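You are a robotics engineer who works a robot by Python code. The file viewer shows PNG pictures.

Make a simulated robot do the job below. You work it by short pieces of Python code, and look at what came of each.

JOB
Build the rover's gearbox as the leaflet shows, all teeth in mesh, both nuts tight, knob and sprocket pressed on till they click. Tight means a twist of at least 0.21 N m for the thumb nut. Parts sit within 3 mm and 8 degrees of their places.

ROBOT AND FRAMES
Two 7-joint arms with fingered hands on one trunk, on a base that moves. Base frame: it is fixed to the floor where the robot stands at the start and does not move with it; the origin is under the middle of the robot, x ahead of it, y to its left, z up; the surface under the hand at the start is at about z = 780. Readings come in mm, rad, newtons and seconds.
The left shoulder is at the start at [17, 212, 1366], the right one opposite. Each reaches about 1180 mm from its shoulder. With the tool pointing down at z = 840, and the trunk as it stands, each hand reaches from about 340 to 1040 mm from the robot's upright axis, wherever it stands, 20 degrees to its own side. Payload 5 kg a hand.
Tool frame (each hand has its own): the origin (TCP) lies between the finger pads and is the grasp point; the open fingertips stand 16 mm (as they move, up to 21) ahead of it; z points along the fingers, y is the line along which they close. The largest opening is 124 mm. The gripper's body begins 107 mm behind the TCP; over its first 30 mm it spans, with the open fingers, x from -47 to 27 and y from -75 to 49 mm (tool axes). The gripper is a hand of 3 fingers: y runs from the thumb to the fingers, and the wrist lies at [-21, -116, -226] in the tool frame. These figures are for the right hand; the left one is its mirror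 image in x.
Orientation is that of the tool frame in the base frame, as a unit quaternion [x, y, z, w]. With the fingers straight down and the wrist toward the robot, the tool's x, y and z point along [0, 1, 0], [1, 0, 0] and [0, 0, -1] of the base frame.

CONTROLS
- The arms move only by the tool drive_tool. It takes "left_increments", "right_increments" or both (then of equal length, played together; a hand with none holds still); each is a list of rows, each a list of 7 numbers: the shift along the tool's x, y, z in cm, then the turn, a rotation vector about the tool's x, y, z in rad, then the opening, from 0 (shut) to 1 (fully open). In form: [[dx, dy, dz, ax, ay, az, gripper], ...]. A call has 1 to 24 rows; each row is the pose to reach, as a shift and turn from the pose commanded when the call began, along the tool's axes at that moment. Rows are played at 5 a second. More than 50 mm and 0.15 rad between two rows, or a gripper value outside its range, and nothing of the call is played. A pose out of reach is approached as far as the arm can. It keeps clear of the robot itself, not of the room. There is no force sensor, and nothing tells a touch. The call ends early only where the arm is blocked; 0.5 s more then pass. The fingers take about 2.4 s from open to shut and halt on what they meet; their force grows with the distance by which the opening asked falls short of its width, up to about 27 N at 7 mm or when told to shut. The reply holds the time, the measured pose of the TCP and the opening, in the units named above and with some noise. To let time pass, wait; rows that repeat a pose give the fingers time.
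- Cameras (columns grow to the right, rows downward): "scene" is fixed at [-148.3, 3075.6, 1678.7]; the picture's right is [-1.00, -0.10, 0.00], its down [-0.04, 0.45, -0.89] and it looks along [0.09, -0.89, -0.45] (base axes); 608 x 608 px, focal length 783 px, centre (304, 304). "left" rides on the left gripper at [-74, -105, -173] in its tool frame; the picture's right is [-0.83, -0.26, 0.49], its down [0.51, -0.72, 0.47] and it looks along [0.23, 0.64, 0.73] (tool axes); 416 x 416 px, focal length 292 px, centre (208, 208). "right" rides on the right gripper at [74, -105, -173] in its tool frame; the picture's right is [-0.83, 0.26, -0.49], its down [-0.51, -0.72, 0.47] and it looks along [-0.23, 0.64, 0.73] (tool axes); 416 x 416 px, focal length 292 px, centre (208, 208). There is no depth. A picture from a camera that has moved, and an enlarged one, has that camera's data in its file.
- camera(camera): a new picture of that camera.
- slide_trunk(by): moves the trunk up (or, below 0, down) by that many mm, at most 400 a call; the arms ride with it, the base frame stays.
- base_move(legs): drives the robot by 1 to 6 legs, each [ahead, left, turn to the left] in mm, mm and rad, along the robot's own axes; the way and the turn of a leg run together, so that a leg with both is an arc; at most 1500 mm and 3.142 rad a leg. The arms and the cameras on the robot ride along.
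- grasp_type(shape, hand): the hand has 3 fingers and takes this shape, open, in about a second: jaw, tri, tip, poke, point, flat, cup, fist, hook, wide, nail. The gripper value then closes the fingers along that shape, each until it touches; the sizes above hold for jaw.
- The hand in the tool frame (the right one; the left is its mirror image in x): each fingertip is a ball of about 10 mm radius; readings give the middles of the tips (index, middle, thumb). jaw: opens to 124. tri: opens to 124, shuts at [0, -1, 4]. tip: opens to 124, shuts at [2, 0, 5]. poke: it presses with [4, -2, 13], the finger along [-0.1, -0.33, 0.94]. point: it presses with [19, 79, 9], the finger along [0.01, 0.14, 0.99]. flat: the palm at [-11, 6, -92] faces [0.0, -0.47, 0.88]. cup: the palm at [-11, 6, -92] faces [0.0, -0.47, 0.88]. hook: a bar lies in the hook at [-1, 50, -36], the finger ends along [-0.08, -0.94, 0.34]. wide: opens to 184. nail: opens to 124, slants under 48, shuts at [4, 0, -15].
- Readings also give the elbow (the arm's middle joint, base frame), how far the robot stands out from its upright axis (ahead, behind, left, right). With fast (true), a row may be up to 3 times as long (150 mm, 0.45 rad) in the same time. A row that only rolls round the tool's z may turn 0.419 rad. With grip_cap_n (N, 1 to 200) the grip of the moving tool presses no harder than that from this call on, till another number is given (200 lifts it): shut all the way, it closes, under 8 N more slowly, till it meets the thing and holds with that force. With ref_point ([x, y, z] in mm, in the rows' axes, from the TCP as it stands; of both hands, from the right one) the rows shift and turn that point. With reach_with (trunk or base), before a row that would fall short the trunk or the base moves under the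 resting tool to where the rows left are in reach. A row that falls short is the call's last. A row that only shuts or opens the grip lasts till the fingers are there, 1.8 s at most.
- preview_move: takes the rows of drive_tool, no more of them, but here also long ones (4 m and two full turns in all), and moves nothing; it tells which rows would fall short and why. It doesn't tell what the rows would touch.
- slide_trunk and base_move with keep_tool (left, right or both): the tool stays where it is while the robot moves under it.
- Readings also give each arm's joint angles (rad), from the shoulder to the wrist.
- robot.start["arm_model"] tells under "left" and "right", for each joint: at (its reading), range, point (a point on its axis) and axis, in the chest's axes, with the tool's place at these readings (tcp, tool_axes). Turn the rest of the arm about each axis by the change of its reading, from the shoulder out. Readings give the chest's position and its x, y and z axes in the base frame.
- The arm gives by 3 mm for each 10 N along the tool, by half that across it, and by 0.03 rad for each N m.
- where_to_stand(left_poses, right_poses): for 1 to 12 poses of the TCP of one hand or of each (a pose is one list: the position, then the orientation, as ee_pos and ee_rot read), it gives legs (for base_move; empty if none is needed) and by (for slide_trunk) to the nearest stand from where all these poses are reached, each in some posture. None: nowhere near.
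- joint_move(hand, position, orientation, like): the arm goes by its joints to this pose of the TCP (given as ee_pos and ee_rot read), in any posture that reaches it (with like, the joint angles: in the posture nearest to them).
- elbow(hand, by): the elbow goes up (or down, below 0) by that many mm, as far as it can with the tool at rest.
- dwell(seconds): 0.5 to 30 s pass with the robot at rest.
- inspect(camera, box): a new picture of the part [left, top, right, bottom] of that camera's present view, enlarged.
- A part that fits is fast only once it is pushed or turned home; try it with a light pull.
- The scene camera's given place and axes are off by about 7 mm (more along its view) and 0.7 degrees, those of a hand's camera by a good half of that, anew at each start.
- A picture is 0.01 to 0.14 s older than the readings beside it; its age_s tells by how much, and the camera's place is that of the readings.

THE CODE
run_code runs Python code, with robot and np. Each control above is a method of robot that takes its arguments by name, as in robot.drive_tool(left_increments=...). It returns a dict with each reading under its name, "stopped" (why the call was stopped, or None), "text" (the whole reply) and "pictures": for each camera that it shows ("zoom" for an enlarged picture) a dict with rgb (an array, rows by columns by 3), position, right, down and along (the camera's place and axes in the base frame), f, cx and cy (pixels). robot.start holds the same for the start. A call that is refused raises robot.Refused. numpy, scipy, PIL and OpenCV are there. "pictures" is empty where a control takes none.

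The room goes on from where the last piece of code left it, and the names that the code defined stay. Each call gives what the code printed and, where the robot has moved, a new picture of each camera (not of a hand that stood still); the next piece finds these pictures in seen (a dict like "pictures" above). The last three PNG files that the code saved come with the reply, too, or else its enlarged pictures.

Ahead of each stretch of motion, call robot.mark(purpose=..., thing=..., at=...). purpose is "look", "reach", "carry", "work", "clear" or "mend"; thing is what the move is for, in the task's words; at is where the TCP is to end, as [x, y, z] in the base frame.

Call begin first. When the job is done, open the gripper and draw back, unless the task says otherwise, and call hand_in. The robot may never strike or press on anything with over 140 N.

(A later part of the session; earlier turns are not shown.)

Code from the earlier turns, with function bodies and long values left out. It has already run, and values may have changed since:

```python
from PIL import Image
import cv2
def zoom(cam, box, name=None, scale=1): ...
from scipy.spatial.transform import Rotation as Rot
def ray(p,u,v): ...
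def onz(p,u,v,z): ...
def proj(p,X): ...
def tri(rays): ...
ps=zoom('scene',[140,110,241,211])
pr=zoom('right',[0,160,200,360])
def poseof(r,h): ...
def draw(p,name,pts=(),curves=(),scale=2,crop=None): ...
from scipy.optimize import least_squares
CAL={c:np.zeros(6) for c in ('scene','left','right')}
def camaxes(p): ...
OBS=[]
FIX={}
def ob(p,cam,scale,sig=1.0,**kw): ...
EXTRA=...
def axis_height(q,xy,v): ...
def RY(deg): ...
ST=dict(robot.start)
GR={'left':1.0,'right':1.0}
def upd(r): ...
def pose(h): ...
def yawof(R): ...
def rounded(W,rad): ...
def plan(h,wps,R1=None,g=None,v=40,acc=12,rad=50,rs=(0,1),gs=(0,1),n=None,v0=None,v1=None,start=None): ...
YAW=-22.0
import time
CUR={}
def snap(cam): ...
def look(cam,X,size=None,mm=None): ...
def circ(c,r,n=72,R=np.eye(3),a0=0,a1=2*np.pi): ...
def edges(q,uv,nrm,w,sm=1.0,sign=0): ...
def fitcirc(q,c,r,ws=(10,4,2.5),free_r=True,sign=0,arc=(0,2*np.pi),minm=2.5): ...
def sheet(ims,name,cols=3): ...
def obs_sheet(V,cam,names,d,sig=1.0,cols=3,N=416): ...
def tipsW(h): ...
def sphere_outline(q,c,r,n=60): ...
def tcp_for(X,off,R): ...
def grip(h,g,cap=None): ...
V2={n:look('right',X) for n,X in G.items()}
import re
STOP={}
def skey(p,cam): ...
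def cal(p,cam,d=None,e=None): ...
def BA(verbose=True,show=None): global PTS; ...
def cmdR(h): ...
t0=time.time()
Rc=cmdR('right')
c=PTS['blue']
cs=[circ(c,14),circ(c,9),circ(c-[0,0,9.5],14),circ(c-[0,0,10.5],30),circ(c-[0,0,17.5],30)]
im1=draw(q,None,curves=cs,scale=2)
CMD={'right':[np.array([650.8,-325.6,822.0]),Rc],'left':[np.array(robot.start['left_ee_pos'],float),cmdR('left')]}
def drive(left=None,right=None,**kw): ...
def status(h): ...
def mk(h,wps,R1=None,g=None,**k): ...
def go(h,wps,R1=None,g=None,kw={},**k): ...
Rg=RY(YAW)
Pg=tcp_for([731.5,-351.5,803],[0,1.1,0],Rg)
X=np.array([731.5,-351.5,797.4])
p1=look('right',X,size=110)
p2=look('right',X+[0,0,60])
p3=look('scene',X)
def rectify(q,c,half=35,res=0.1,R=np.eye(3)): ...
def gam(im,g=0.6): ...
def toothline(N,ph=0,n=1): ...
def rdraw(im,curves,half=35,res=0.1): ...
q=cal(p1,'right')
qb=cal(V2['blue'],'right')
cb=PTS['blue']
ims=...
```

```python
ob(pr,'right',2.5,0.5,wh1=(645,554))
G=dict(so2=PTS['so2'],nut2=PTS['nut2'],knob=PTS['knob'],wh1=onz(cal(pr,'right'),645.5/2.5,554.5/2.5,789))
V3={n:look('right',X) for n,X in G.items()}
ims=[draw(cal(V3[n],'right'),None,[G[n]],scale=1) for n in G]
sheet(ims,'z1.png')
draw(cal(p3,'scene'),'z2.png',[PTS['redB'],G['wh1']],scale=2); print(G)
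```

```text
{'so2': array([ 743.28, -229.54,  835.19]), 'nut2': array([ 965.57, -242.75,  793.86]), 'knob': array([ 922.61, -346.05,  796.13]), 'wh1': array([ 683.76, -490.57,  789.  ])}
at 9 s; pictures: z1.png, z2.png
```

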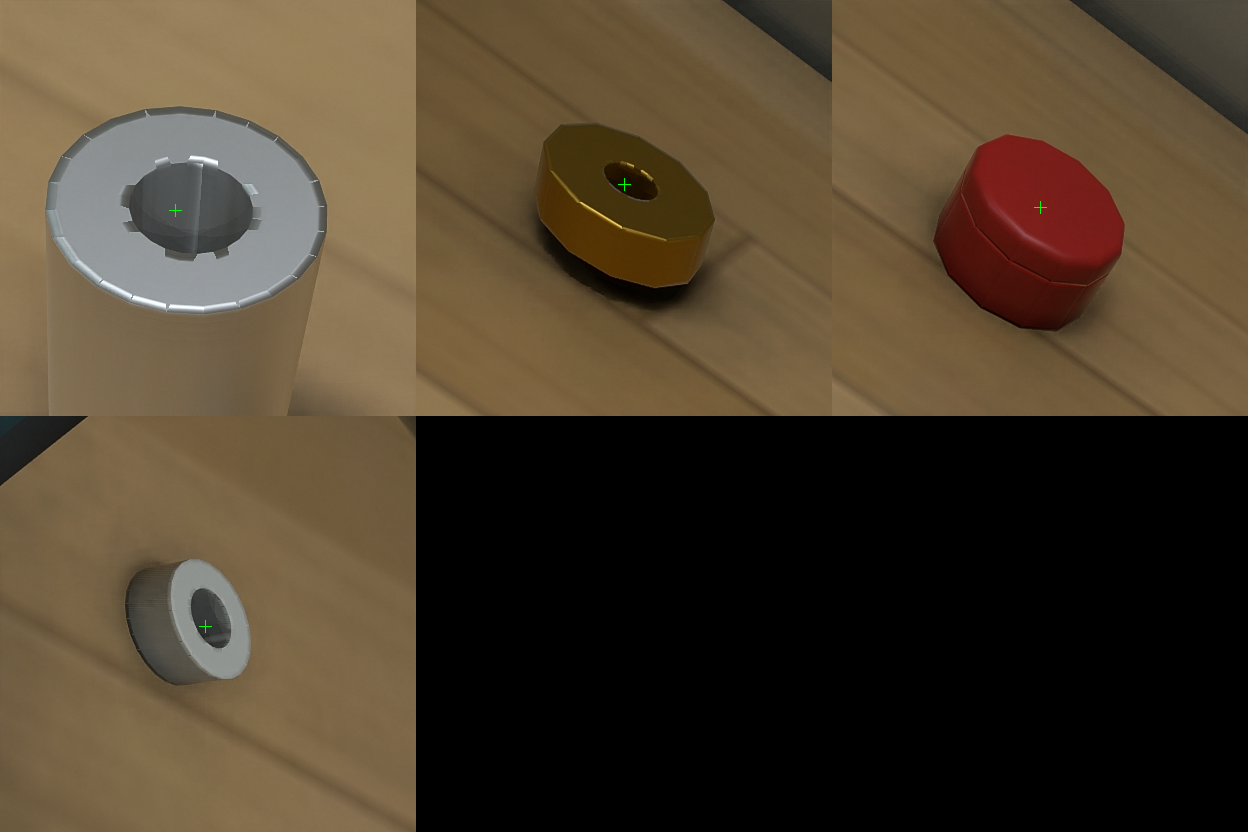

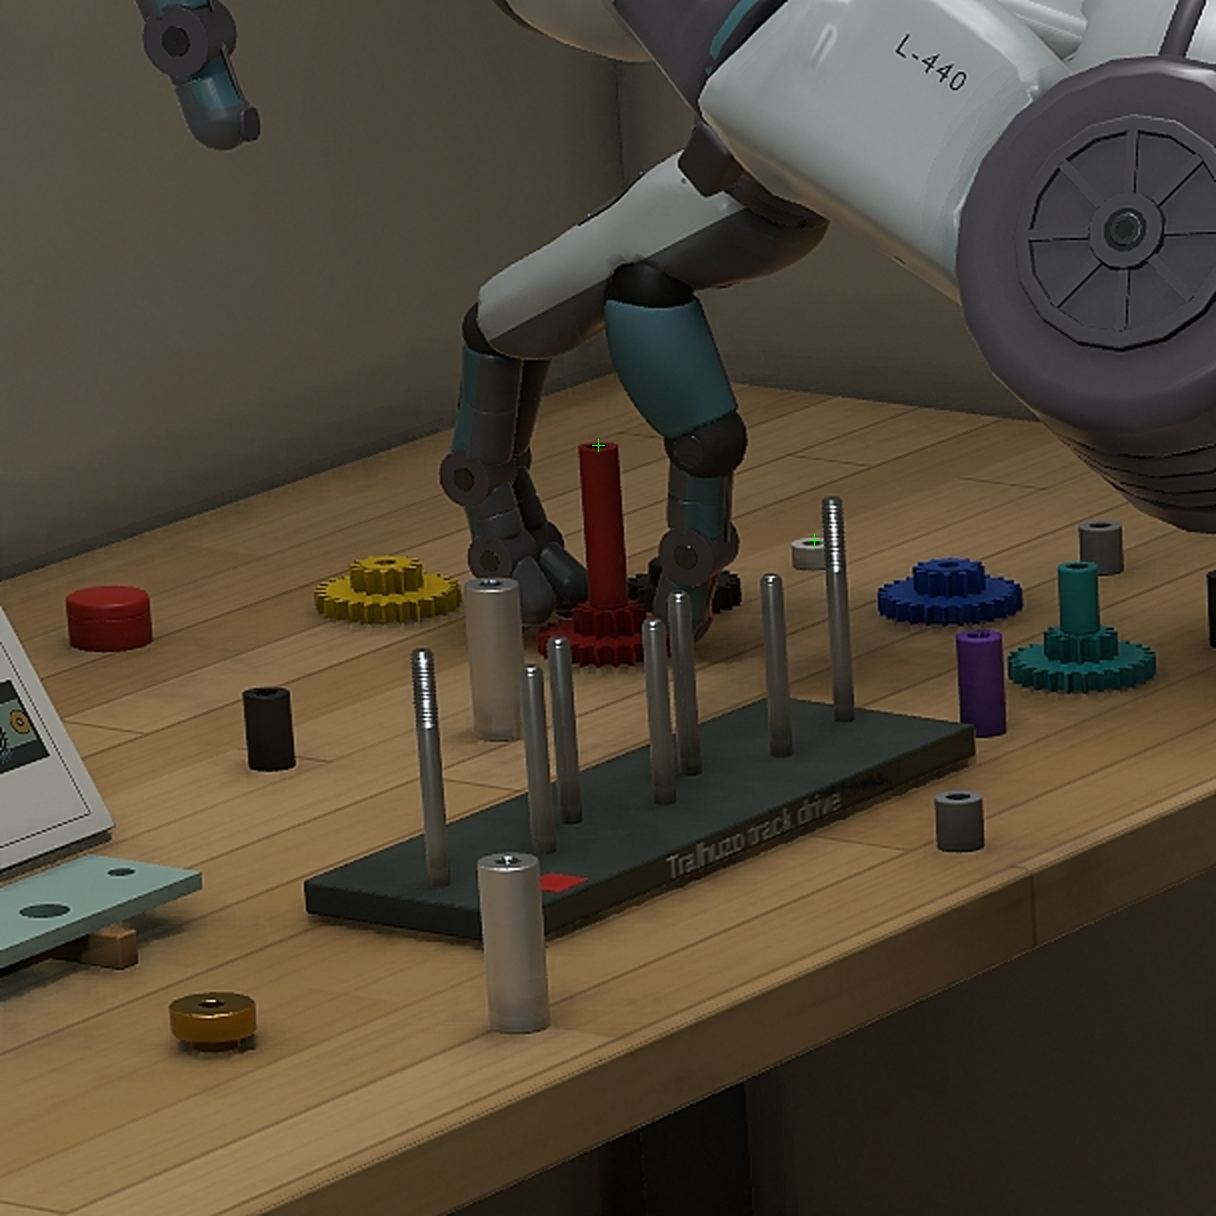

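```python
obs_sheet(V3,'right',list(G),dict(so2=(190,208),nut2=(631,181),knob=(1044,206),wh1=(211,618)))
robot.mark(purpose='reach',thing='red gear',at=[732,-353.5,803])
drive(right=[[-0.11,0.19,-0.11,0,0,0,0.28],[-0.11,0.19,-0.11,0,0,0,0.0]],grip_cap_n=7); status('right')
snap('right'); X=np.array([732,-353,797.4])
p1=look('right',X,size=110); snap('scene'); p3=look('scene',X)
sheet([draw(cal(p1,'right'),None,scale=1.46),p3['rgb']],'z1.png',2)
```

```text
right t 11.1 P [ 730.9 -354.9  804.8] err [-0.93 -2.08  0.7 ] yaw -21.92 z-axis [ 2.8 -0.5] open 16.8 tips [[11.7, 17.4, 5.0], [-11.3, 16.7, 5.0], [0.6, -19.1, 3.1]]
at 11 s; pictures: scene, right, z1.png
```

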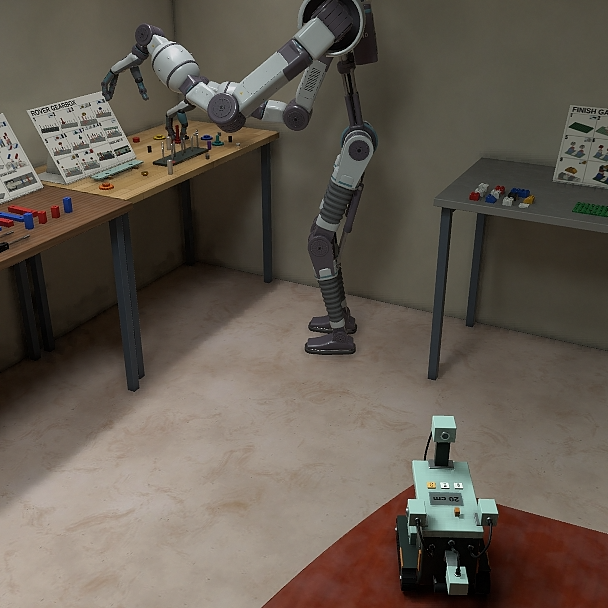

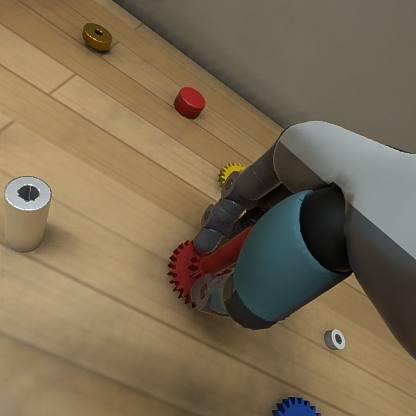

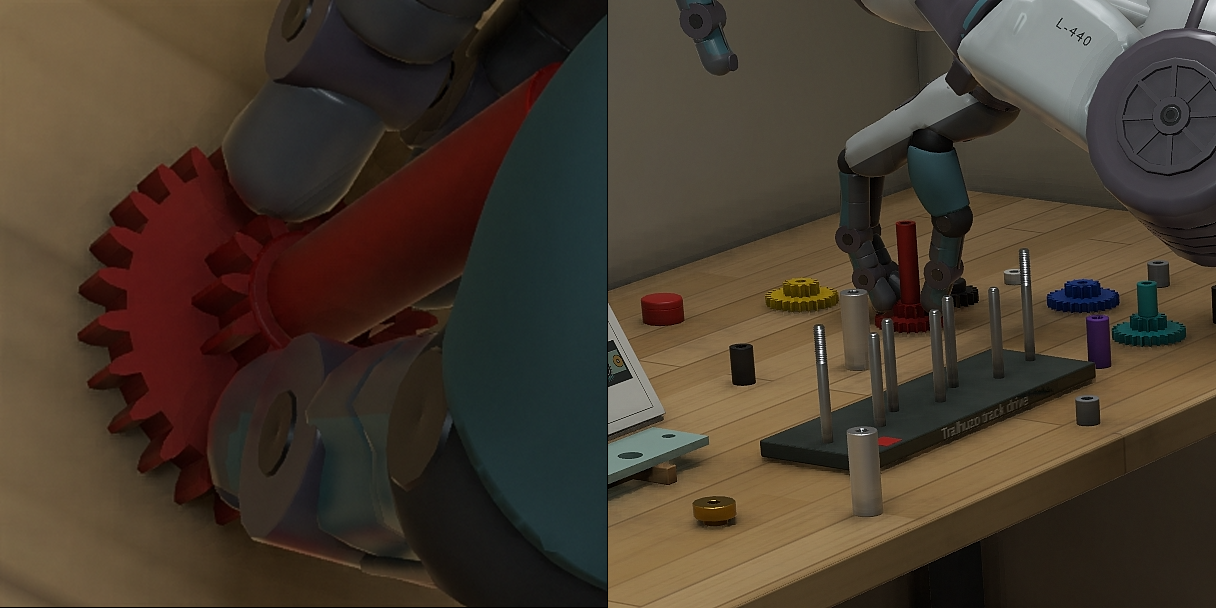

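```python
T=tipsW('right'); print(T)
q=cal(p3,'scene'); im=draw(q,None,curves=[sphere_outline(q,t,10) for t in T],scale=5)
im0=draw(q,None,scale=5)
sheet([gam(im0[1200:1750,1150:1850]),gam(im[1200:1750,1150:1850])],'z1.png',2)
q=cal(p1,'right')
ims=[rdraw(gam(rectify(q,[731.5,-354.5,787.3],32)),[circ([0,0,0],27.7)],32), rdraw(gam(rectify(q,[731.5,-354.5,797.0],32)),[circ([0,0,0],13.7)],32)]
sheet(ims,'z2.png',2)
```

```text
[[ 751.42 -350.54  799.85]
 [ 742.19 -371.62  799.84]
 [ 713.41 -347.21  801.65]]
at 11 s; pictures: z1.png, z2.png
```

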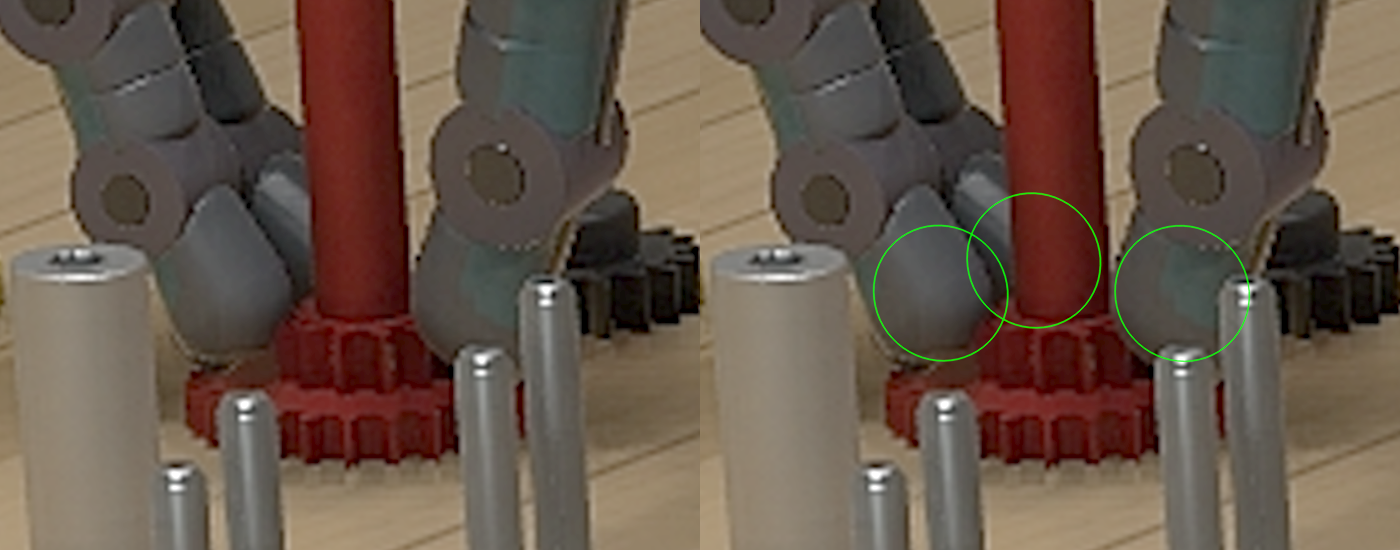

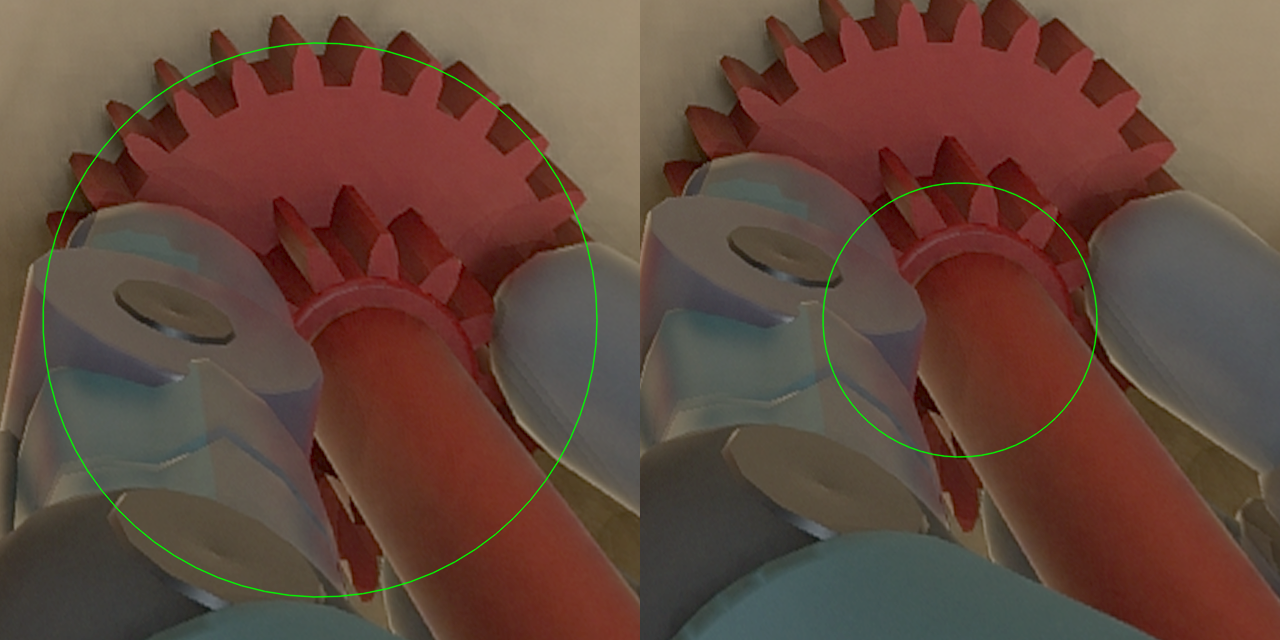

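```python
robot.mark(purpose='carry',thing='red gear',at=[677,-29,815])
P=CMD['right'][0]
go('right',[P+[0,0,20]],v=10,acc=4)
snap('right'); X=np.array([732,-354,817.4])
p1=look('right',X,size=110); snap('scene'); p3=look('scene',X)
sheet([draw(cal(p1,'right'),None,scale=1.46),p3['rgb']],'z1.png',2)
```

```text
right t 12.4 P [ 731.  -352.3  824.2] err [-0.83  0.52  0.1 ] yaw -21.92 z-axis [ 2.8 -0.5] open 13.0 tips [[11.5, 13.1, 4.1], [-13.1, 11.5, 3.5], [0.8, -12.2, 2.3]]
at 12 s; pictures: scene, right, z1.png
```

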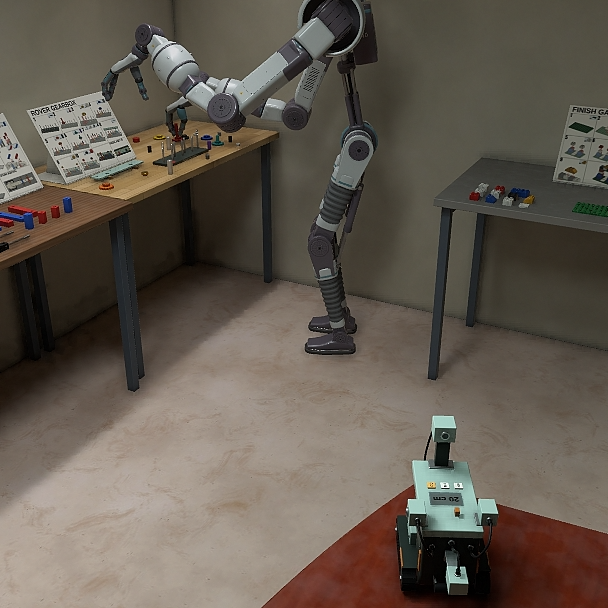

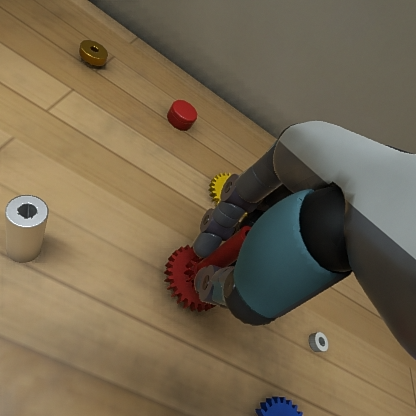

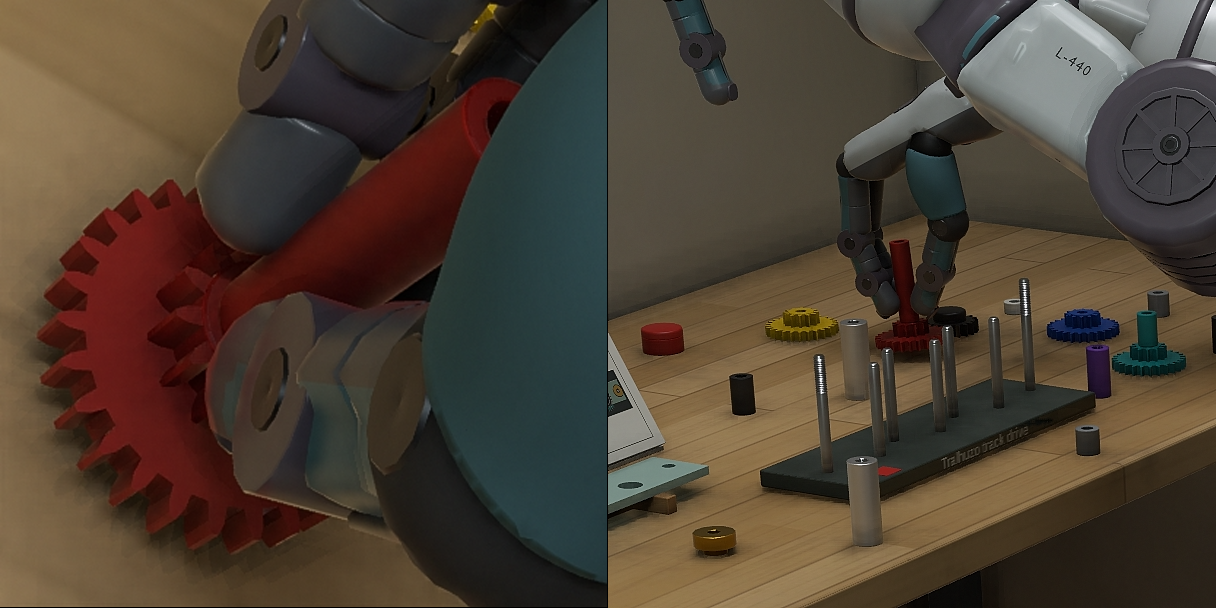

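```python
cbw=cb+np.array([0.2,-0.15,-10])
im=gam(rectify(qb,cbw,30,0.04))
def toothline(N,ph=0,prof=None):
    prof=prof or [(-2.7,1.3),(-1.2,1.35),(0.2,1.12),(1.7,0.42)]
    pts=[]
    for k in range(N):
        a=ph+2*np.pi*k/N
        for r,w in [(N+r,-w) for r,w in prof]+[(N+r,w) for r,w in prof[::-1]]:
            pts.append([r*np.cos(a)-w*np.sin(a),r*np.sin(a)+w*np.cos(a),0])
    pts.append(pts[0]); return np.array(pts)
im=rdraw(im,[toothline(26,np.radians(180.0))],30,0.04)
im2=gam(rectify(qb,cb+[0.25,-0.4,-0.4],30,0.04)); im2=rdraw(im2,[toothline(12,np.radians(8),[(-2.2,1.25),(-1.0,1.3),(0.2,1.0),(1.7,0.3)])],30,0.04)
sheet([im[0:800,0:800],im2[350:1150,350:1150]],'z1.png',2)
q=cal(p3,'scene'); Image.fromarray(gam(draw(q,None,scale=5)[1100:1850,1150:1850])).save('z2.png')
```

```text
at 12 s; pictures: z1.png, z2.png
```

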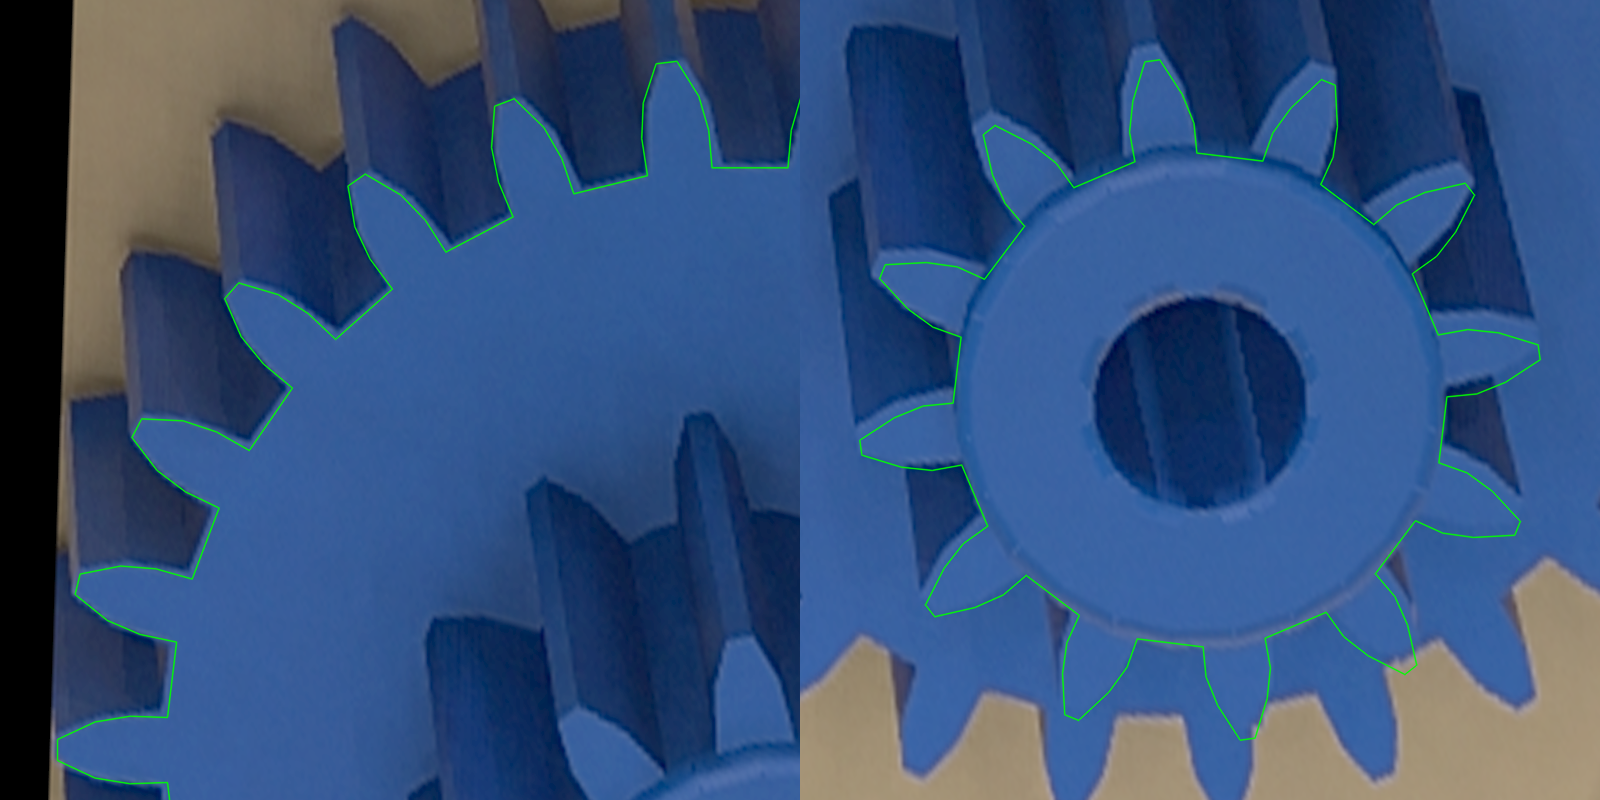

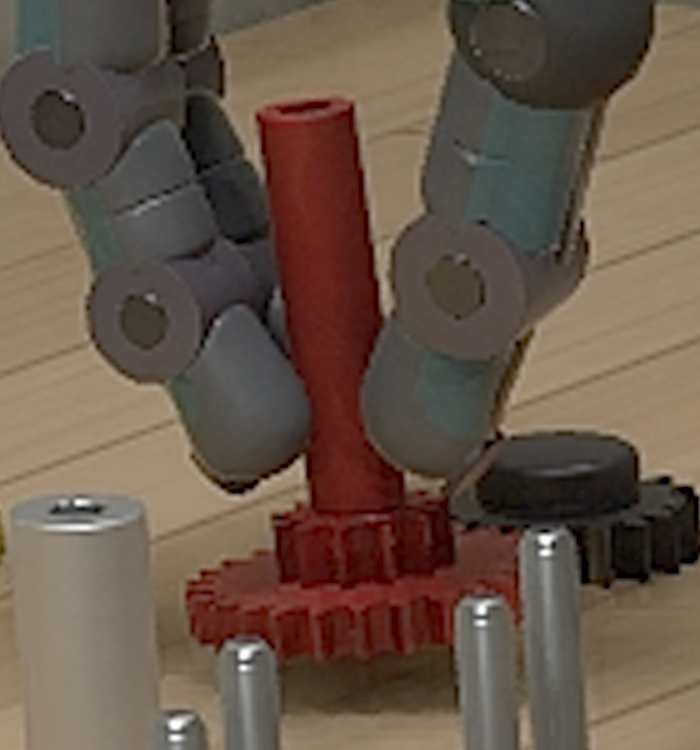

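```python
PW=[(-2.55,1.33),(-1.2,1.38),(0.2,1.15),(1.7,0.45)]; PP_=[(-2.2,1.3),(-1.0,1.33),(0.2,1.05),(1.7,0.35)]
def poly_samples(C,step=0.7):
    P=[];T=[]
    for a,b in zip(C[:-1],C[1:]):
        L=np.linalg.norm(b-a); n=max(1,int(round(L/step)))
        for t in (np.arange(n)+.5)/n: P.append(a+(b-a)*t); T.append((b-a)/L)
    return np.array(P),np.array(T)
def model_pts(model,c,R,q):
    Ps=[];Ts=[];Ns=[]; cam=R.T@(q['position']-c)
    for m in model:
        if m[0]=='teeth':   # N, z, profile, phase
            P,T=poly_samples(toothline(m[1],m[4] if len(m)>4 else 0,m[3])+[0,0,m[2]]); Nn=np.c_[T[:,1],-T[:,0],0*T[:,0]]
        elif m[0] in('ring','bore','front'):  # r, z
            P,T=poly_samples(circ([0,0,m[2]],m[1],73),10); Nn=np.c_[T[:,1],-T[:,0],0*T[:,0]]
            fr=((cam-P)*Nn).sum(1)
            if m[0]=='bore': Nn=-Nn
            if m[0]=='front': P,T,Nn=P[fr>0],T[fr>0],Nn[fr>0]
            if m[0]=='ring' and len(m)>3: P,T,Nn=P[fr<0],T[fr<0],Nn[fr<0]
        elif m[0]=='side':  # r, z0, z1
            D=np.linalg.norm(cam[:2]); a=np.arctan2(cam[1],cam[0]); b=np.arccos(m[1]/D); zs=np.arange(m[2],m[3],0.8)
            P=np.array([[m[1]*np.cos(a+s*b),m[1]*np.sin(a+s*b),z] for s in(1,-1) for z in zs]); T=np.tile([0,0,1.],(len(P),1)); Nn=P*[1,1,0]/m[1]
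        Ps.append(P);Ts.append(T);Ns.append(Nn)
    return np.vstack(Ps),np.vstack(Ts),np.vstack(Ns)
def hue_mask(name):
    def f(px):
        r,g,b=px.T.astype(float)+1
        return {'red':(r>1.7*g)&(r>1.5*b),'yel':(b<0.4*g)&(g>0.68*r),'blue':(b>1.35*g)&(b>1.8*r),'org':(r>1.75*g)&(b<0.75*g),
                'teal':(g>1.6*r)&(b>1.5*r)&(b<1.15*g),'pur':(b>1.4*g)&(r>1.15*g),'any':r>0}[name]
    return f
def fitpose(views,model,c,R,color='any',ws=(12,8,5,3,2,2),prior=(3,3,3,.1,.1,.3),minm=2.0,occl=None):
    c=np.array(c,float); c0=c.copy(); Rp=R.copy(); cm=hue_mask(color)
    for w in ws:
        data=[]
        for q in views:
            P,T,Nn=model_pts(model,c,R,q); W=c+P@R.T; uv=proj(q,W); t=proj(q,W+0.1*T@R.T)-uv
            nr=np.c_[t[:,1],-t[:,0]]; nr/=np.linalg.norm(nr,axis=1)[:,None]
            sg=np.sign(((proj(q,W+0.1*Nn@R.T)-uv)*nr).sum(1)); nr*=sg[:,None]
            e,m=edges(q,uv,nr,w); N=q['rgb'].shape[0]; ii=np.clip(np.round(e-nr*2.5-0.5).astype(int),0,N-1)
            ok=(m>minm)&cm(cv2.blur(q['rgb'],(3,3))[ii[:,1],ii[:,0]])
            if occl is not None: ok&=~occl(q,W)
            data.append((q,P[ok],e[ok],nr[ok]))
        def f(x):
            Rx=Rot.from_rotvec(x[3:]).as_matrix()@R; cx=c+x[:3]
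            r=[((proj(q,cx+P@Rx.T)-e)*nr).sum(1) for q,P,e,nr in data]
            return np.concatenate(r)
        fs=max(w/4,0.6)
        def g(x):
            r=f(x); r=np.sign(r)*fs*np.sqrt(np.log1p((r/fs)**2))
            dr=Rot.from_matrix(Rot.from_rotvec(x[3:]).as_matrix()@R@Rp.T).as_rotvec()
            return np.r_[r,2*np.r_[c+x[:3]-c0,dr]/np.array(prior)]
        s=least_squares(g,np.zeros(6),x_scale=[1,1,1,.03,.03,.03]); r=f(s.x)
        R=Rot.from_rotvec(s.x[3:]).as_matrix()@R; c=c+s.x[:3]
    return c,R,int((abs(r)<1).sum()),len(r)
def showfit(q,model,c,R,scale=2,g=0.7):
    im=gam(draw(q,None,scale=scale),g); P,_,_=model_pts(model,c,R,q)
    for u,v in proj(q,c+P@R.T)*scale-0.5: cv2.circle(im,(int(u*16),int(v*16)),12,(0,255,0),-1,cv2.LINE_AA,4)
    return im
def fitgear(views,model,c,R,N,color,nph=6,**k):
    best=None
    for ph in np.arange(nph)/nph*2*np.pi/N:
        r=fitpose(views,model,c,R@Rot.from_euler('z',ph).as_matrix(),color,**k)
        if best is None or r[2]>best[2]: best=r
    return best
# part frame: origin at the bottom centre
MRED=[('teeth',26,7.5,PW),('side',7.5,30,75),('ring',7.3,77),('bore',4.27,77)]
q=cal(p1,'right')
c,R,n,m=fitgear([q],MRED,[730.5,-353,787],Rot.from_euler('y',3,degrees=True).as_matrix(),26,'red',ws=(20,12,8,5,3,2,2))
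print(c,R[:,2]*1000,n,m, np.degrees(np.arccos(R[2,2])))
P,Rt=pose('right'); print('in tool',Rt.T@(c-P),Rt.T@R[:,2]*1000)
sheet([showfit(q,MRED,c,R,2),showfit(cal(p3,'scene'),MRED,c,R,5)[1100:1850,1150:1850]],'z1.png',2)
```

```text
[ 732.32 -354.58  787.92] [ 69.52 -23.74 997.3 ] 313 328 4.212866329213312
in tool [-1.64  1.98 36.28] [   4.47   76.12 -997.09]
at 12 s; pictures: z1.png
```

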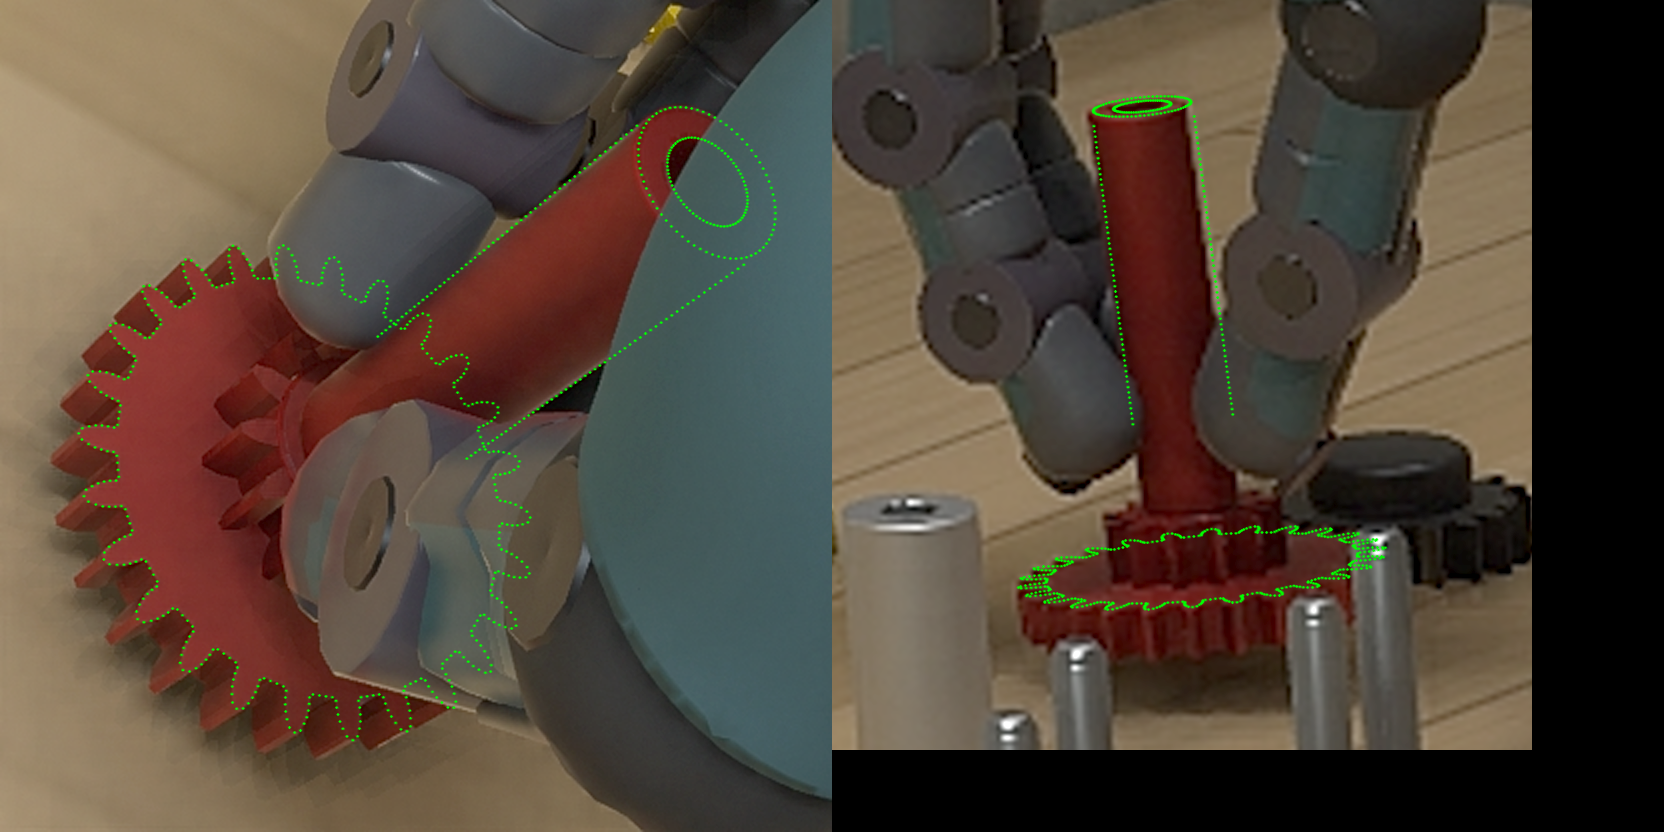

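```python
def level_R(axis_tool,yaw):
    R=RY(yaw); a=R@axis_tool; a/=np.linalg.norm(a); w=np.cross(a,[0,0,1.]); s=np.linalg.norm(w)
    return Rot.from_rotvec(w/max(s,1e-9)*np.arcsin(s)).as_matrix()@R
def camtool(h):
    # tool pose of the present stop, as the corrected camera sees it
    p=CUR[h]; q=cal(p,h); q0=cal(p,h,e=np.zeros(6)); P,R=pose(h)
    D=camaxes(q)@camaxes(q0).T
    return q['position']+D@(P-q0['position']), D@R
P,Rt=pose('right'); HELD={'right':(Rt.T@(c-P),Rt.T@R)}
Rg=level_R(HELD['right'][1][:,2],YAW)
Pg=tcp_for([677.5,-30,905],HELD['right'][0],Rg); print(Pg)
P=CMD['right'][0]
go('right',[(P[0],P[1],935),Pg],Rg,v=32,acc=7,rad=60)
```

```text
[673.66 -26.85 941.04]
right t 16.5 P [673.3 -26.9 940.9] err [-0.36 -0.05 -0.14] yaw -22.02 z-axis [ 66.1 -22.9] open 6.1 tips [[12.1, 11.3, 4.4], [-13.4, 9.8, 3.8], [-0.2, -10.3, 3.3]]
at 16 s; pictures: scene, right
```

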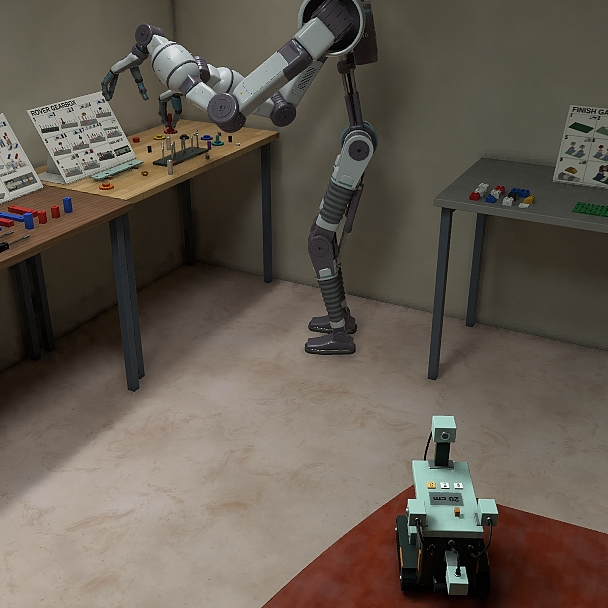

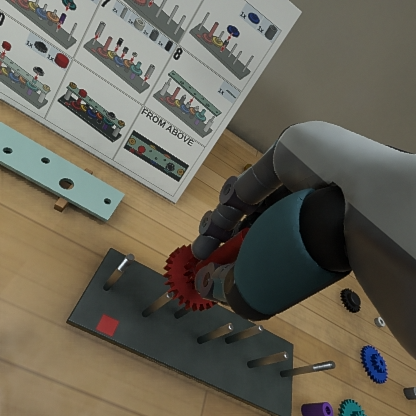

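```python
def heldW(h):
    P,Rt=camtool(h); return P+Rt@HELD[h][0], Rt@HELD[h][1]
snap('right'); snap('scene')
c,R=heldW('right'); p1=look('right',c+[0,0,18],size=115); p3=look('scene',c+[0,0,0]); q=cal(p1,'right')
c,R,n,m=fitgear([q],MRED,c,R,26,'red',ws=(20,12,8,5,3,2,2))
print(c,R[:,2]*1000,n,m); P,Rt=pose('right'); print('in tool',Rt.T@(c-P),Rt.T@R[:,2]*1000)
qs=cal(p3,'scene'); u,v=(proj(qs,c+[0,0,35])*5).astype(int)
sheet([showfit(q,MRED,c,R,2),showfit(qs,MRED,c,R,5)[v-400:v+400,u-350:u+350]],'z1.png',2)
G=dict(post1=PTS['post1'],a1=(677.5,-28.5,857),a3=(650.6,-95.5,857),a4=(650.3,-134,857),a5=(623.5,-162,857),post2=PTS['post2'],h7=PTS['h7'],h6=PTS['h6'],h5=PTS['h5'],spr=PTS['spr'],blue=PTS['blue'],wh1=G['wh1'])
V4={n:look('right',X) for n,X in G.items()}
sheet([draw(cal(V4[n],'right'),None,[G[n]],scale=1) for n in G],'z2.png',4)
```

```text
[675.62 -29.12 905.92] [-13.22 -20.2  999.71] 286 299
in tool [-1.31  0.53 35.1 ] [ -20.17   65.14 -997.67]
at 16 s; pictures: z1.png, z2.png
```

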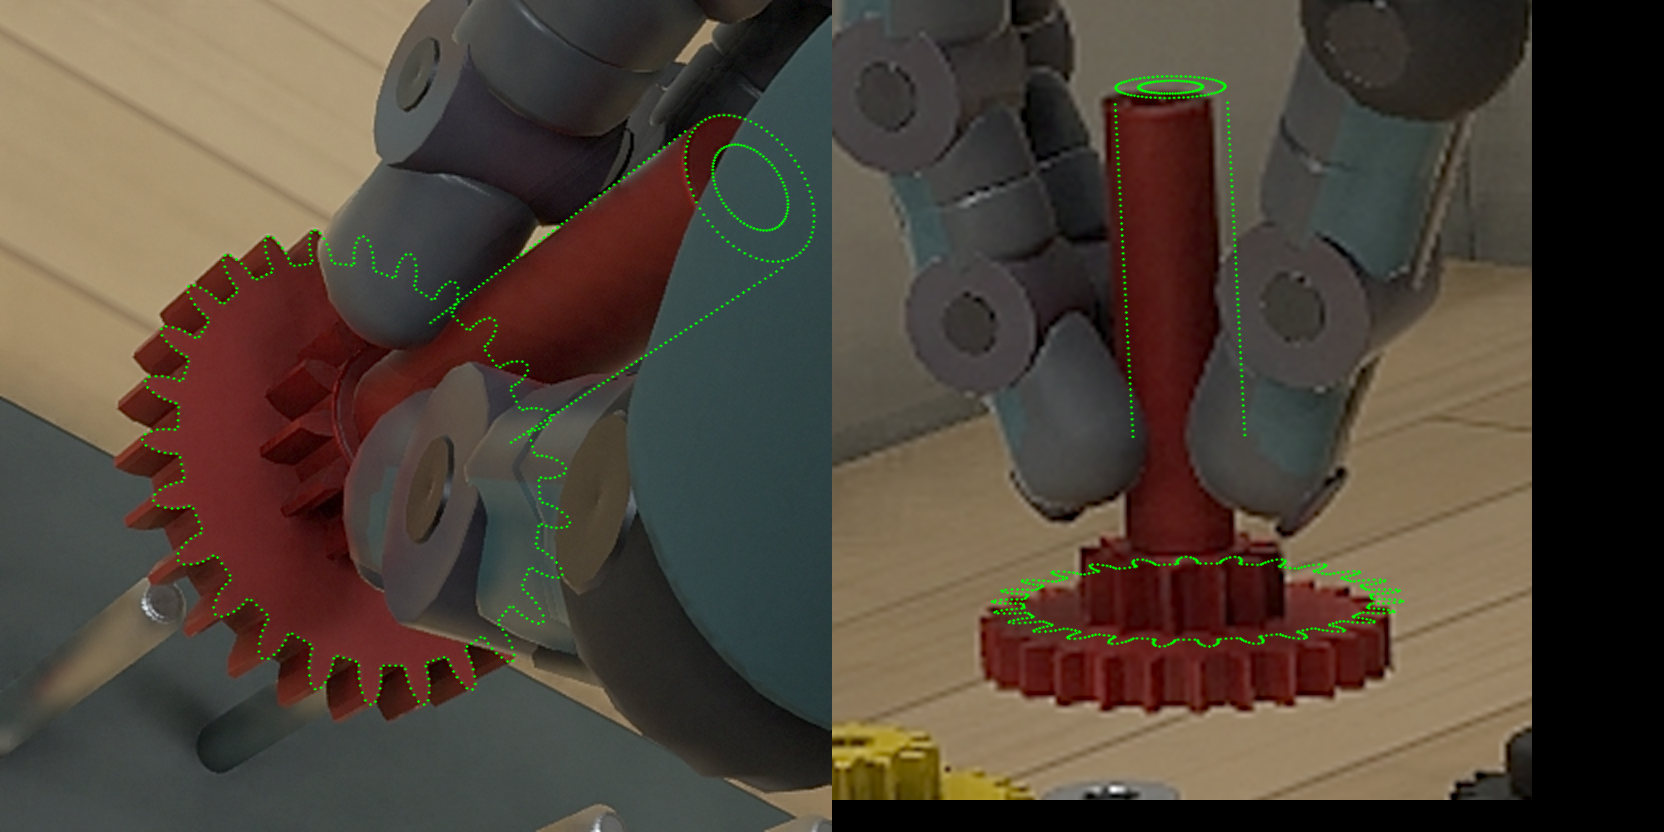

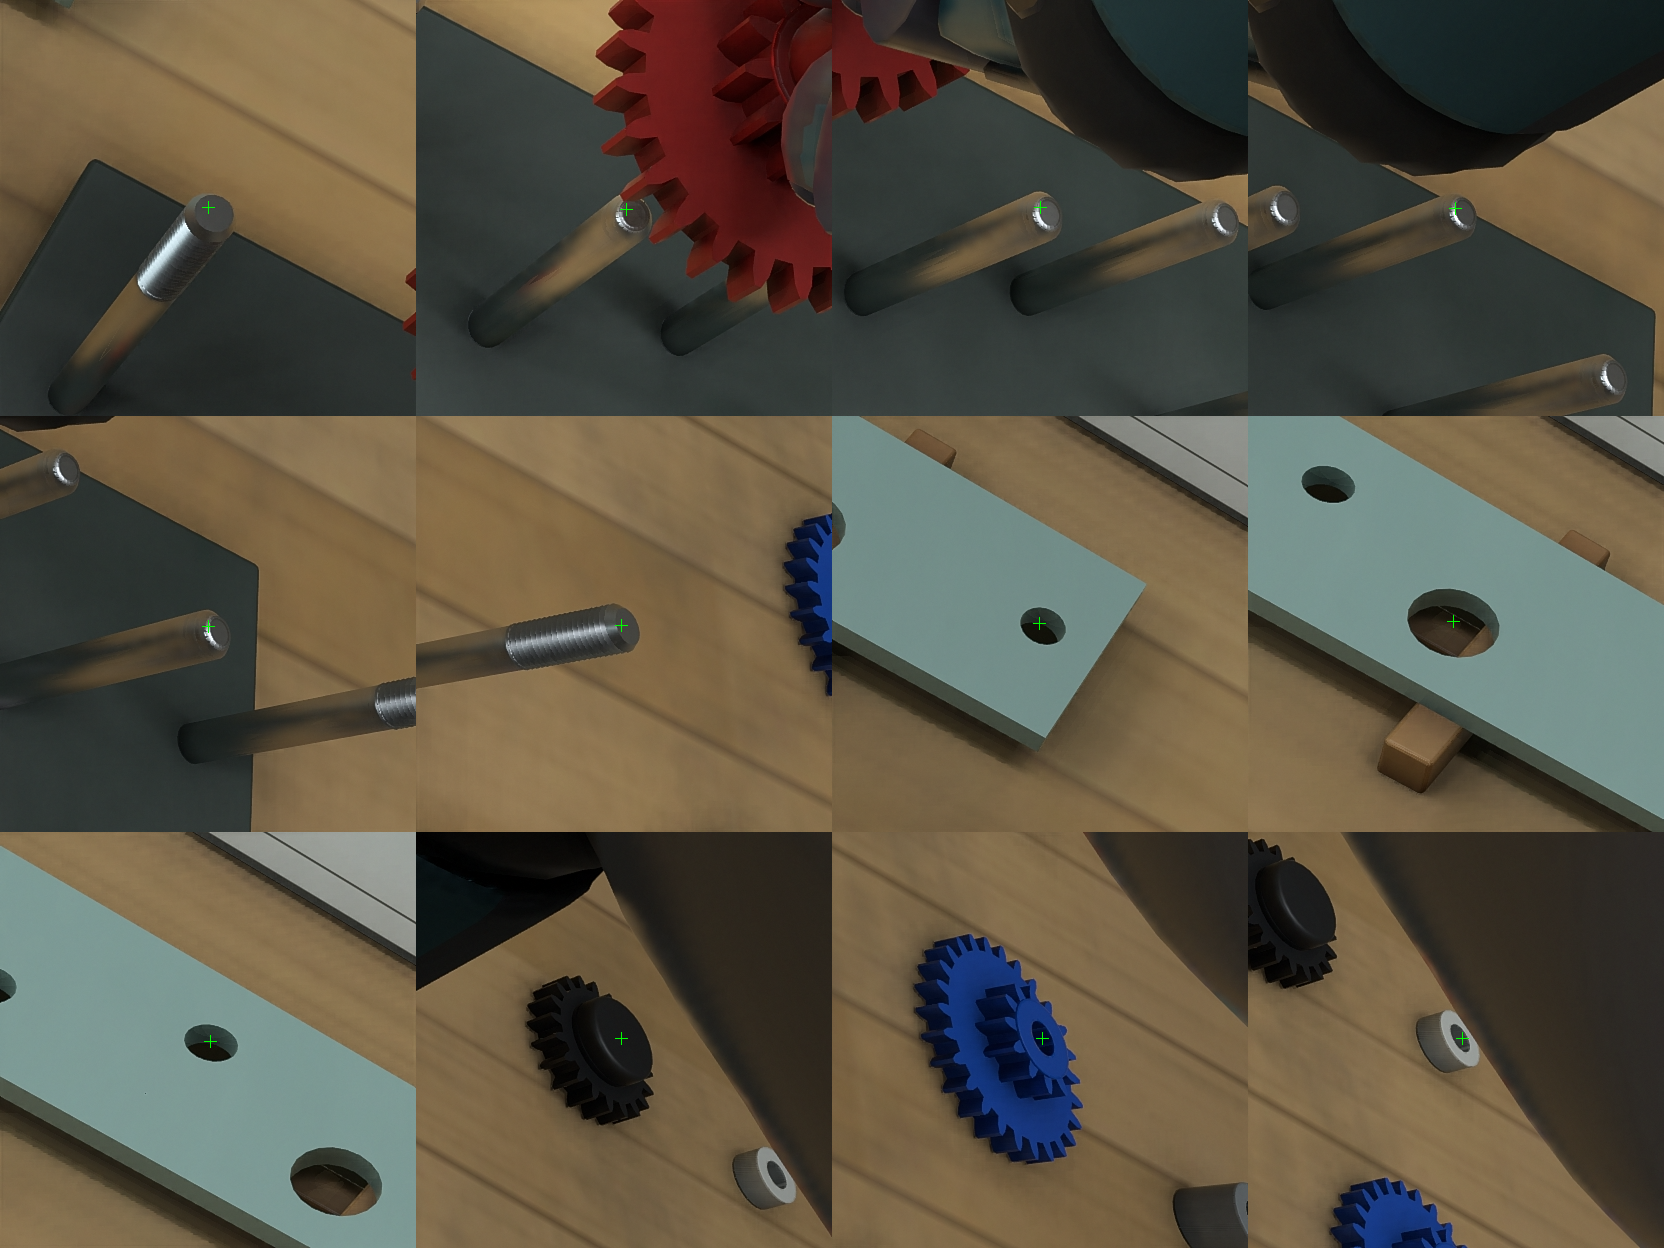

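```python
def crop(q,X,half=40,scale=5,g=0.8,grid=True):
    u,v=np.round(proj(q,X)).astype(int); im=cv2.copyMakeBorder(q['rgb'],half,half,half,half,cv2.BORDER_CONSTANT)
    im=gam(cv2.resize(im[v:v+2*half,u:u+2*half],None,fx=scale,fy=scale,interpolation=cv2.INTER_CUBIC),g)
    return im,(u-half,v-half)
class Picker:
    def __init__(s,items,half=40,scale=5,cols=4,name='z1.png'):
        s.items=items;s.half=half;s.scale=scale;s.cols=cols; ims=[];s.org=[]
        for p,cam,n,X in items:
            im,o=crop(cal(p,cam),X,half,scale); im=im.copy(); cv2.putText(im,n,(4,16),0,0.55,(0,255,0),1); ims.append(im);s.org.append(o)
        sheet(ims,name,cols)
    def add(s,pts,sig=1.0):
        W=2*s.half*s.scale
        for u,v in pts:
            k=int(v//W)*s.cols+int(u//W); p,cam,n,X=s.items[k]
            OBS.append((p,cam,n,s.org[k][0]+(u%W+.5)/s.scale,s.org[k][1]+(v%W+.5)/s.scale,sig))
G['a2']=(677.4,-68,857)
pk1=Picker([(V4[n],'right',n,G[n]) for n in ('post1','a1','a3','a4','a5','post2')],40,5,3,'z1.png')
pk2=Picker([(ps,'scene',n,G[n]) for n in ('post1','a1','a2','a3','a4','a5','post2')],16,10,4,'z2.png')
```

```text
at 16 s; pictures: z1.png, z2.png
```

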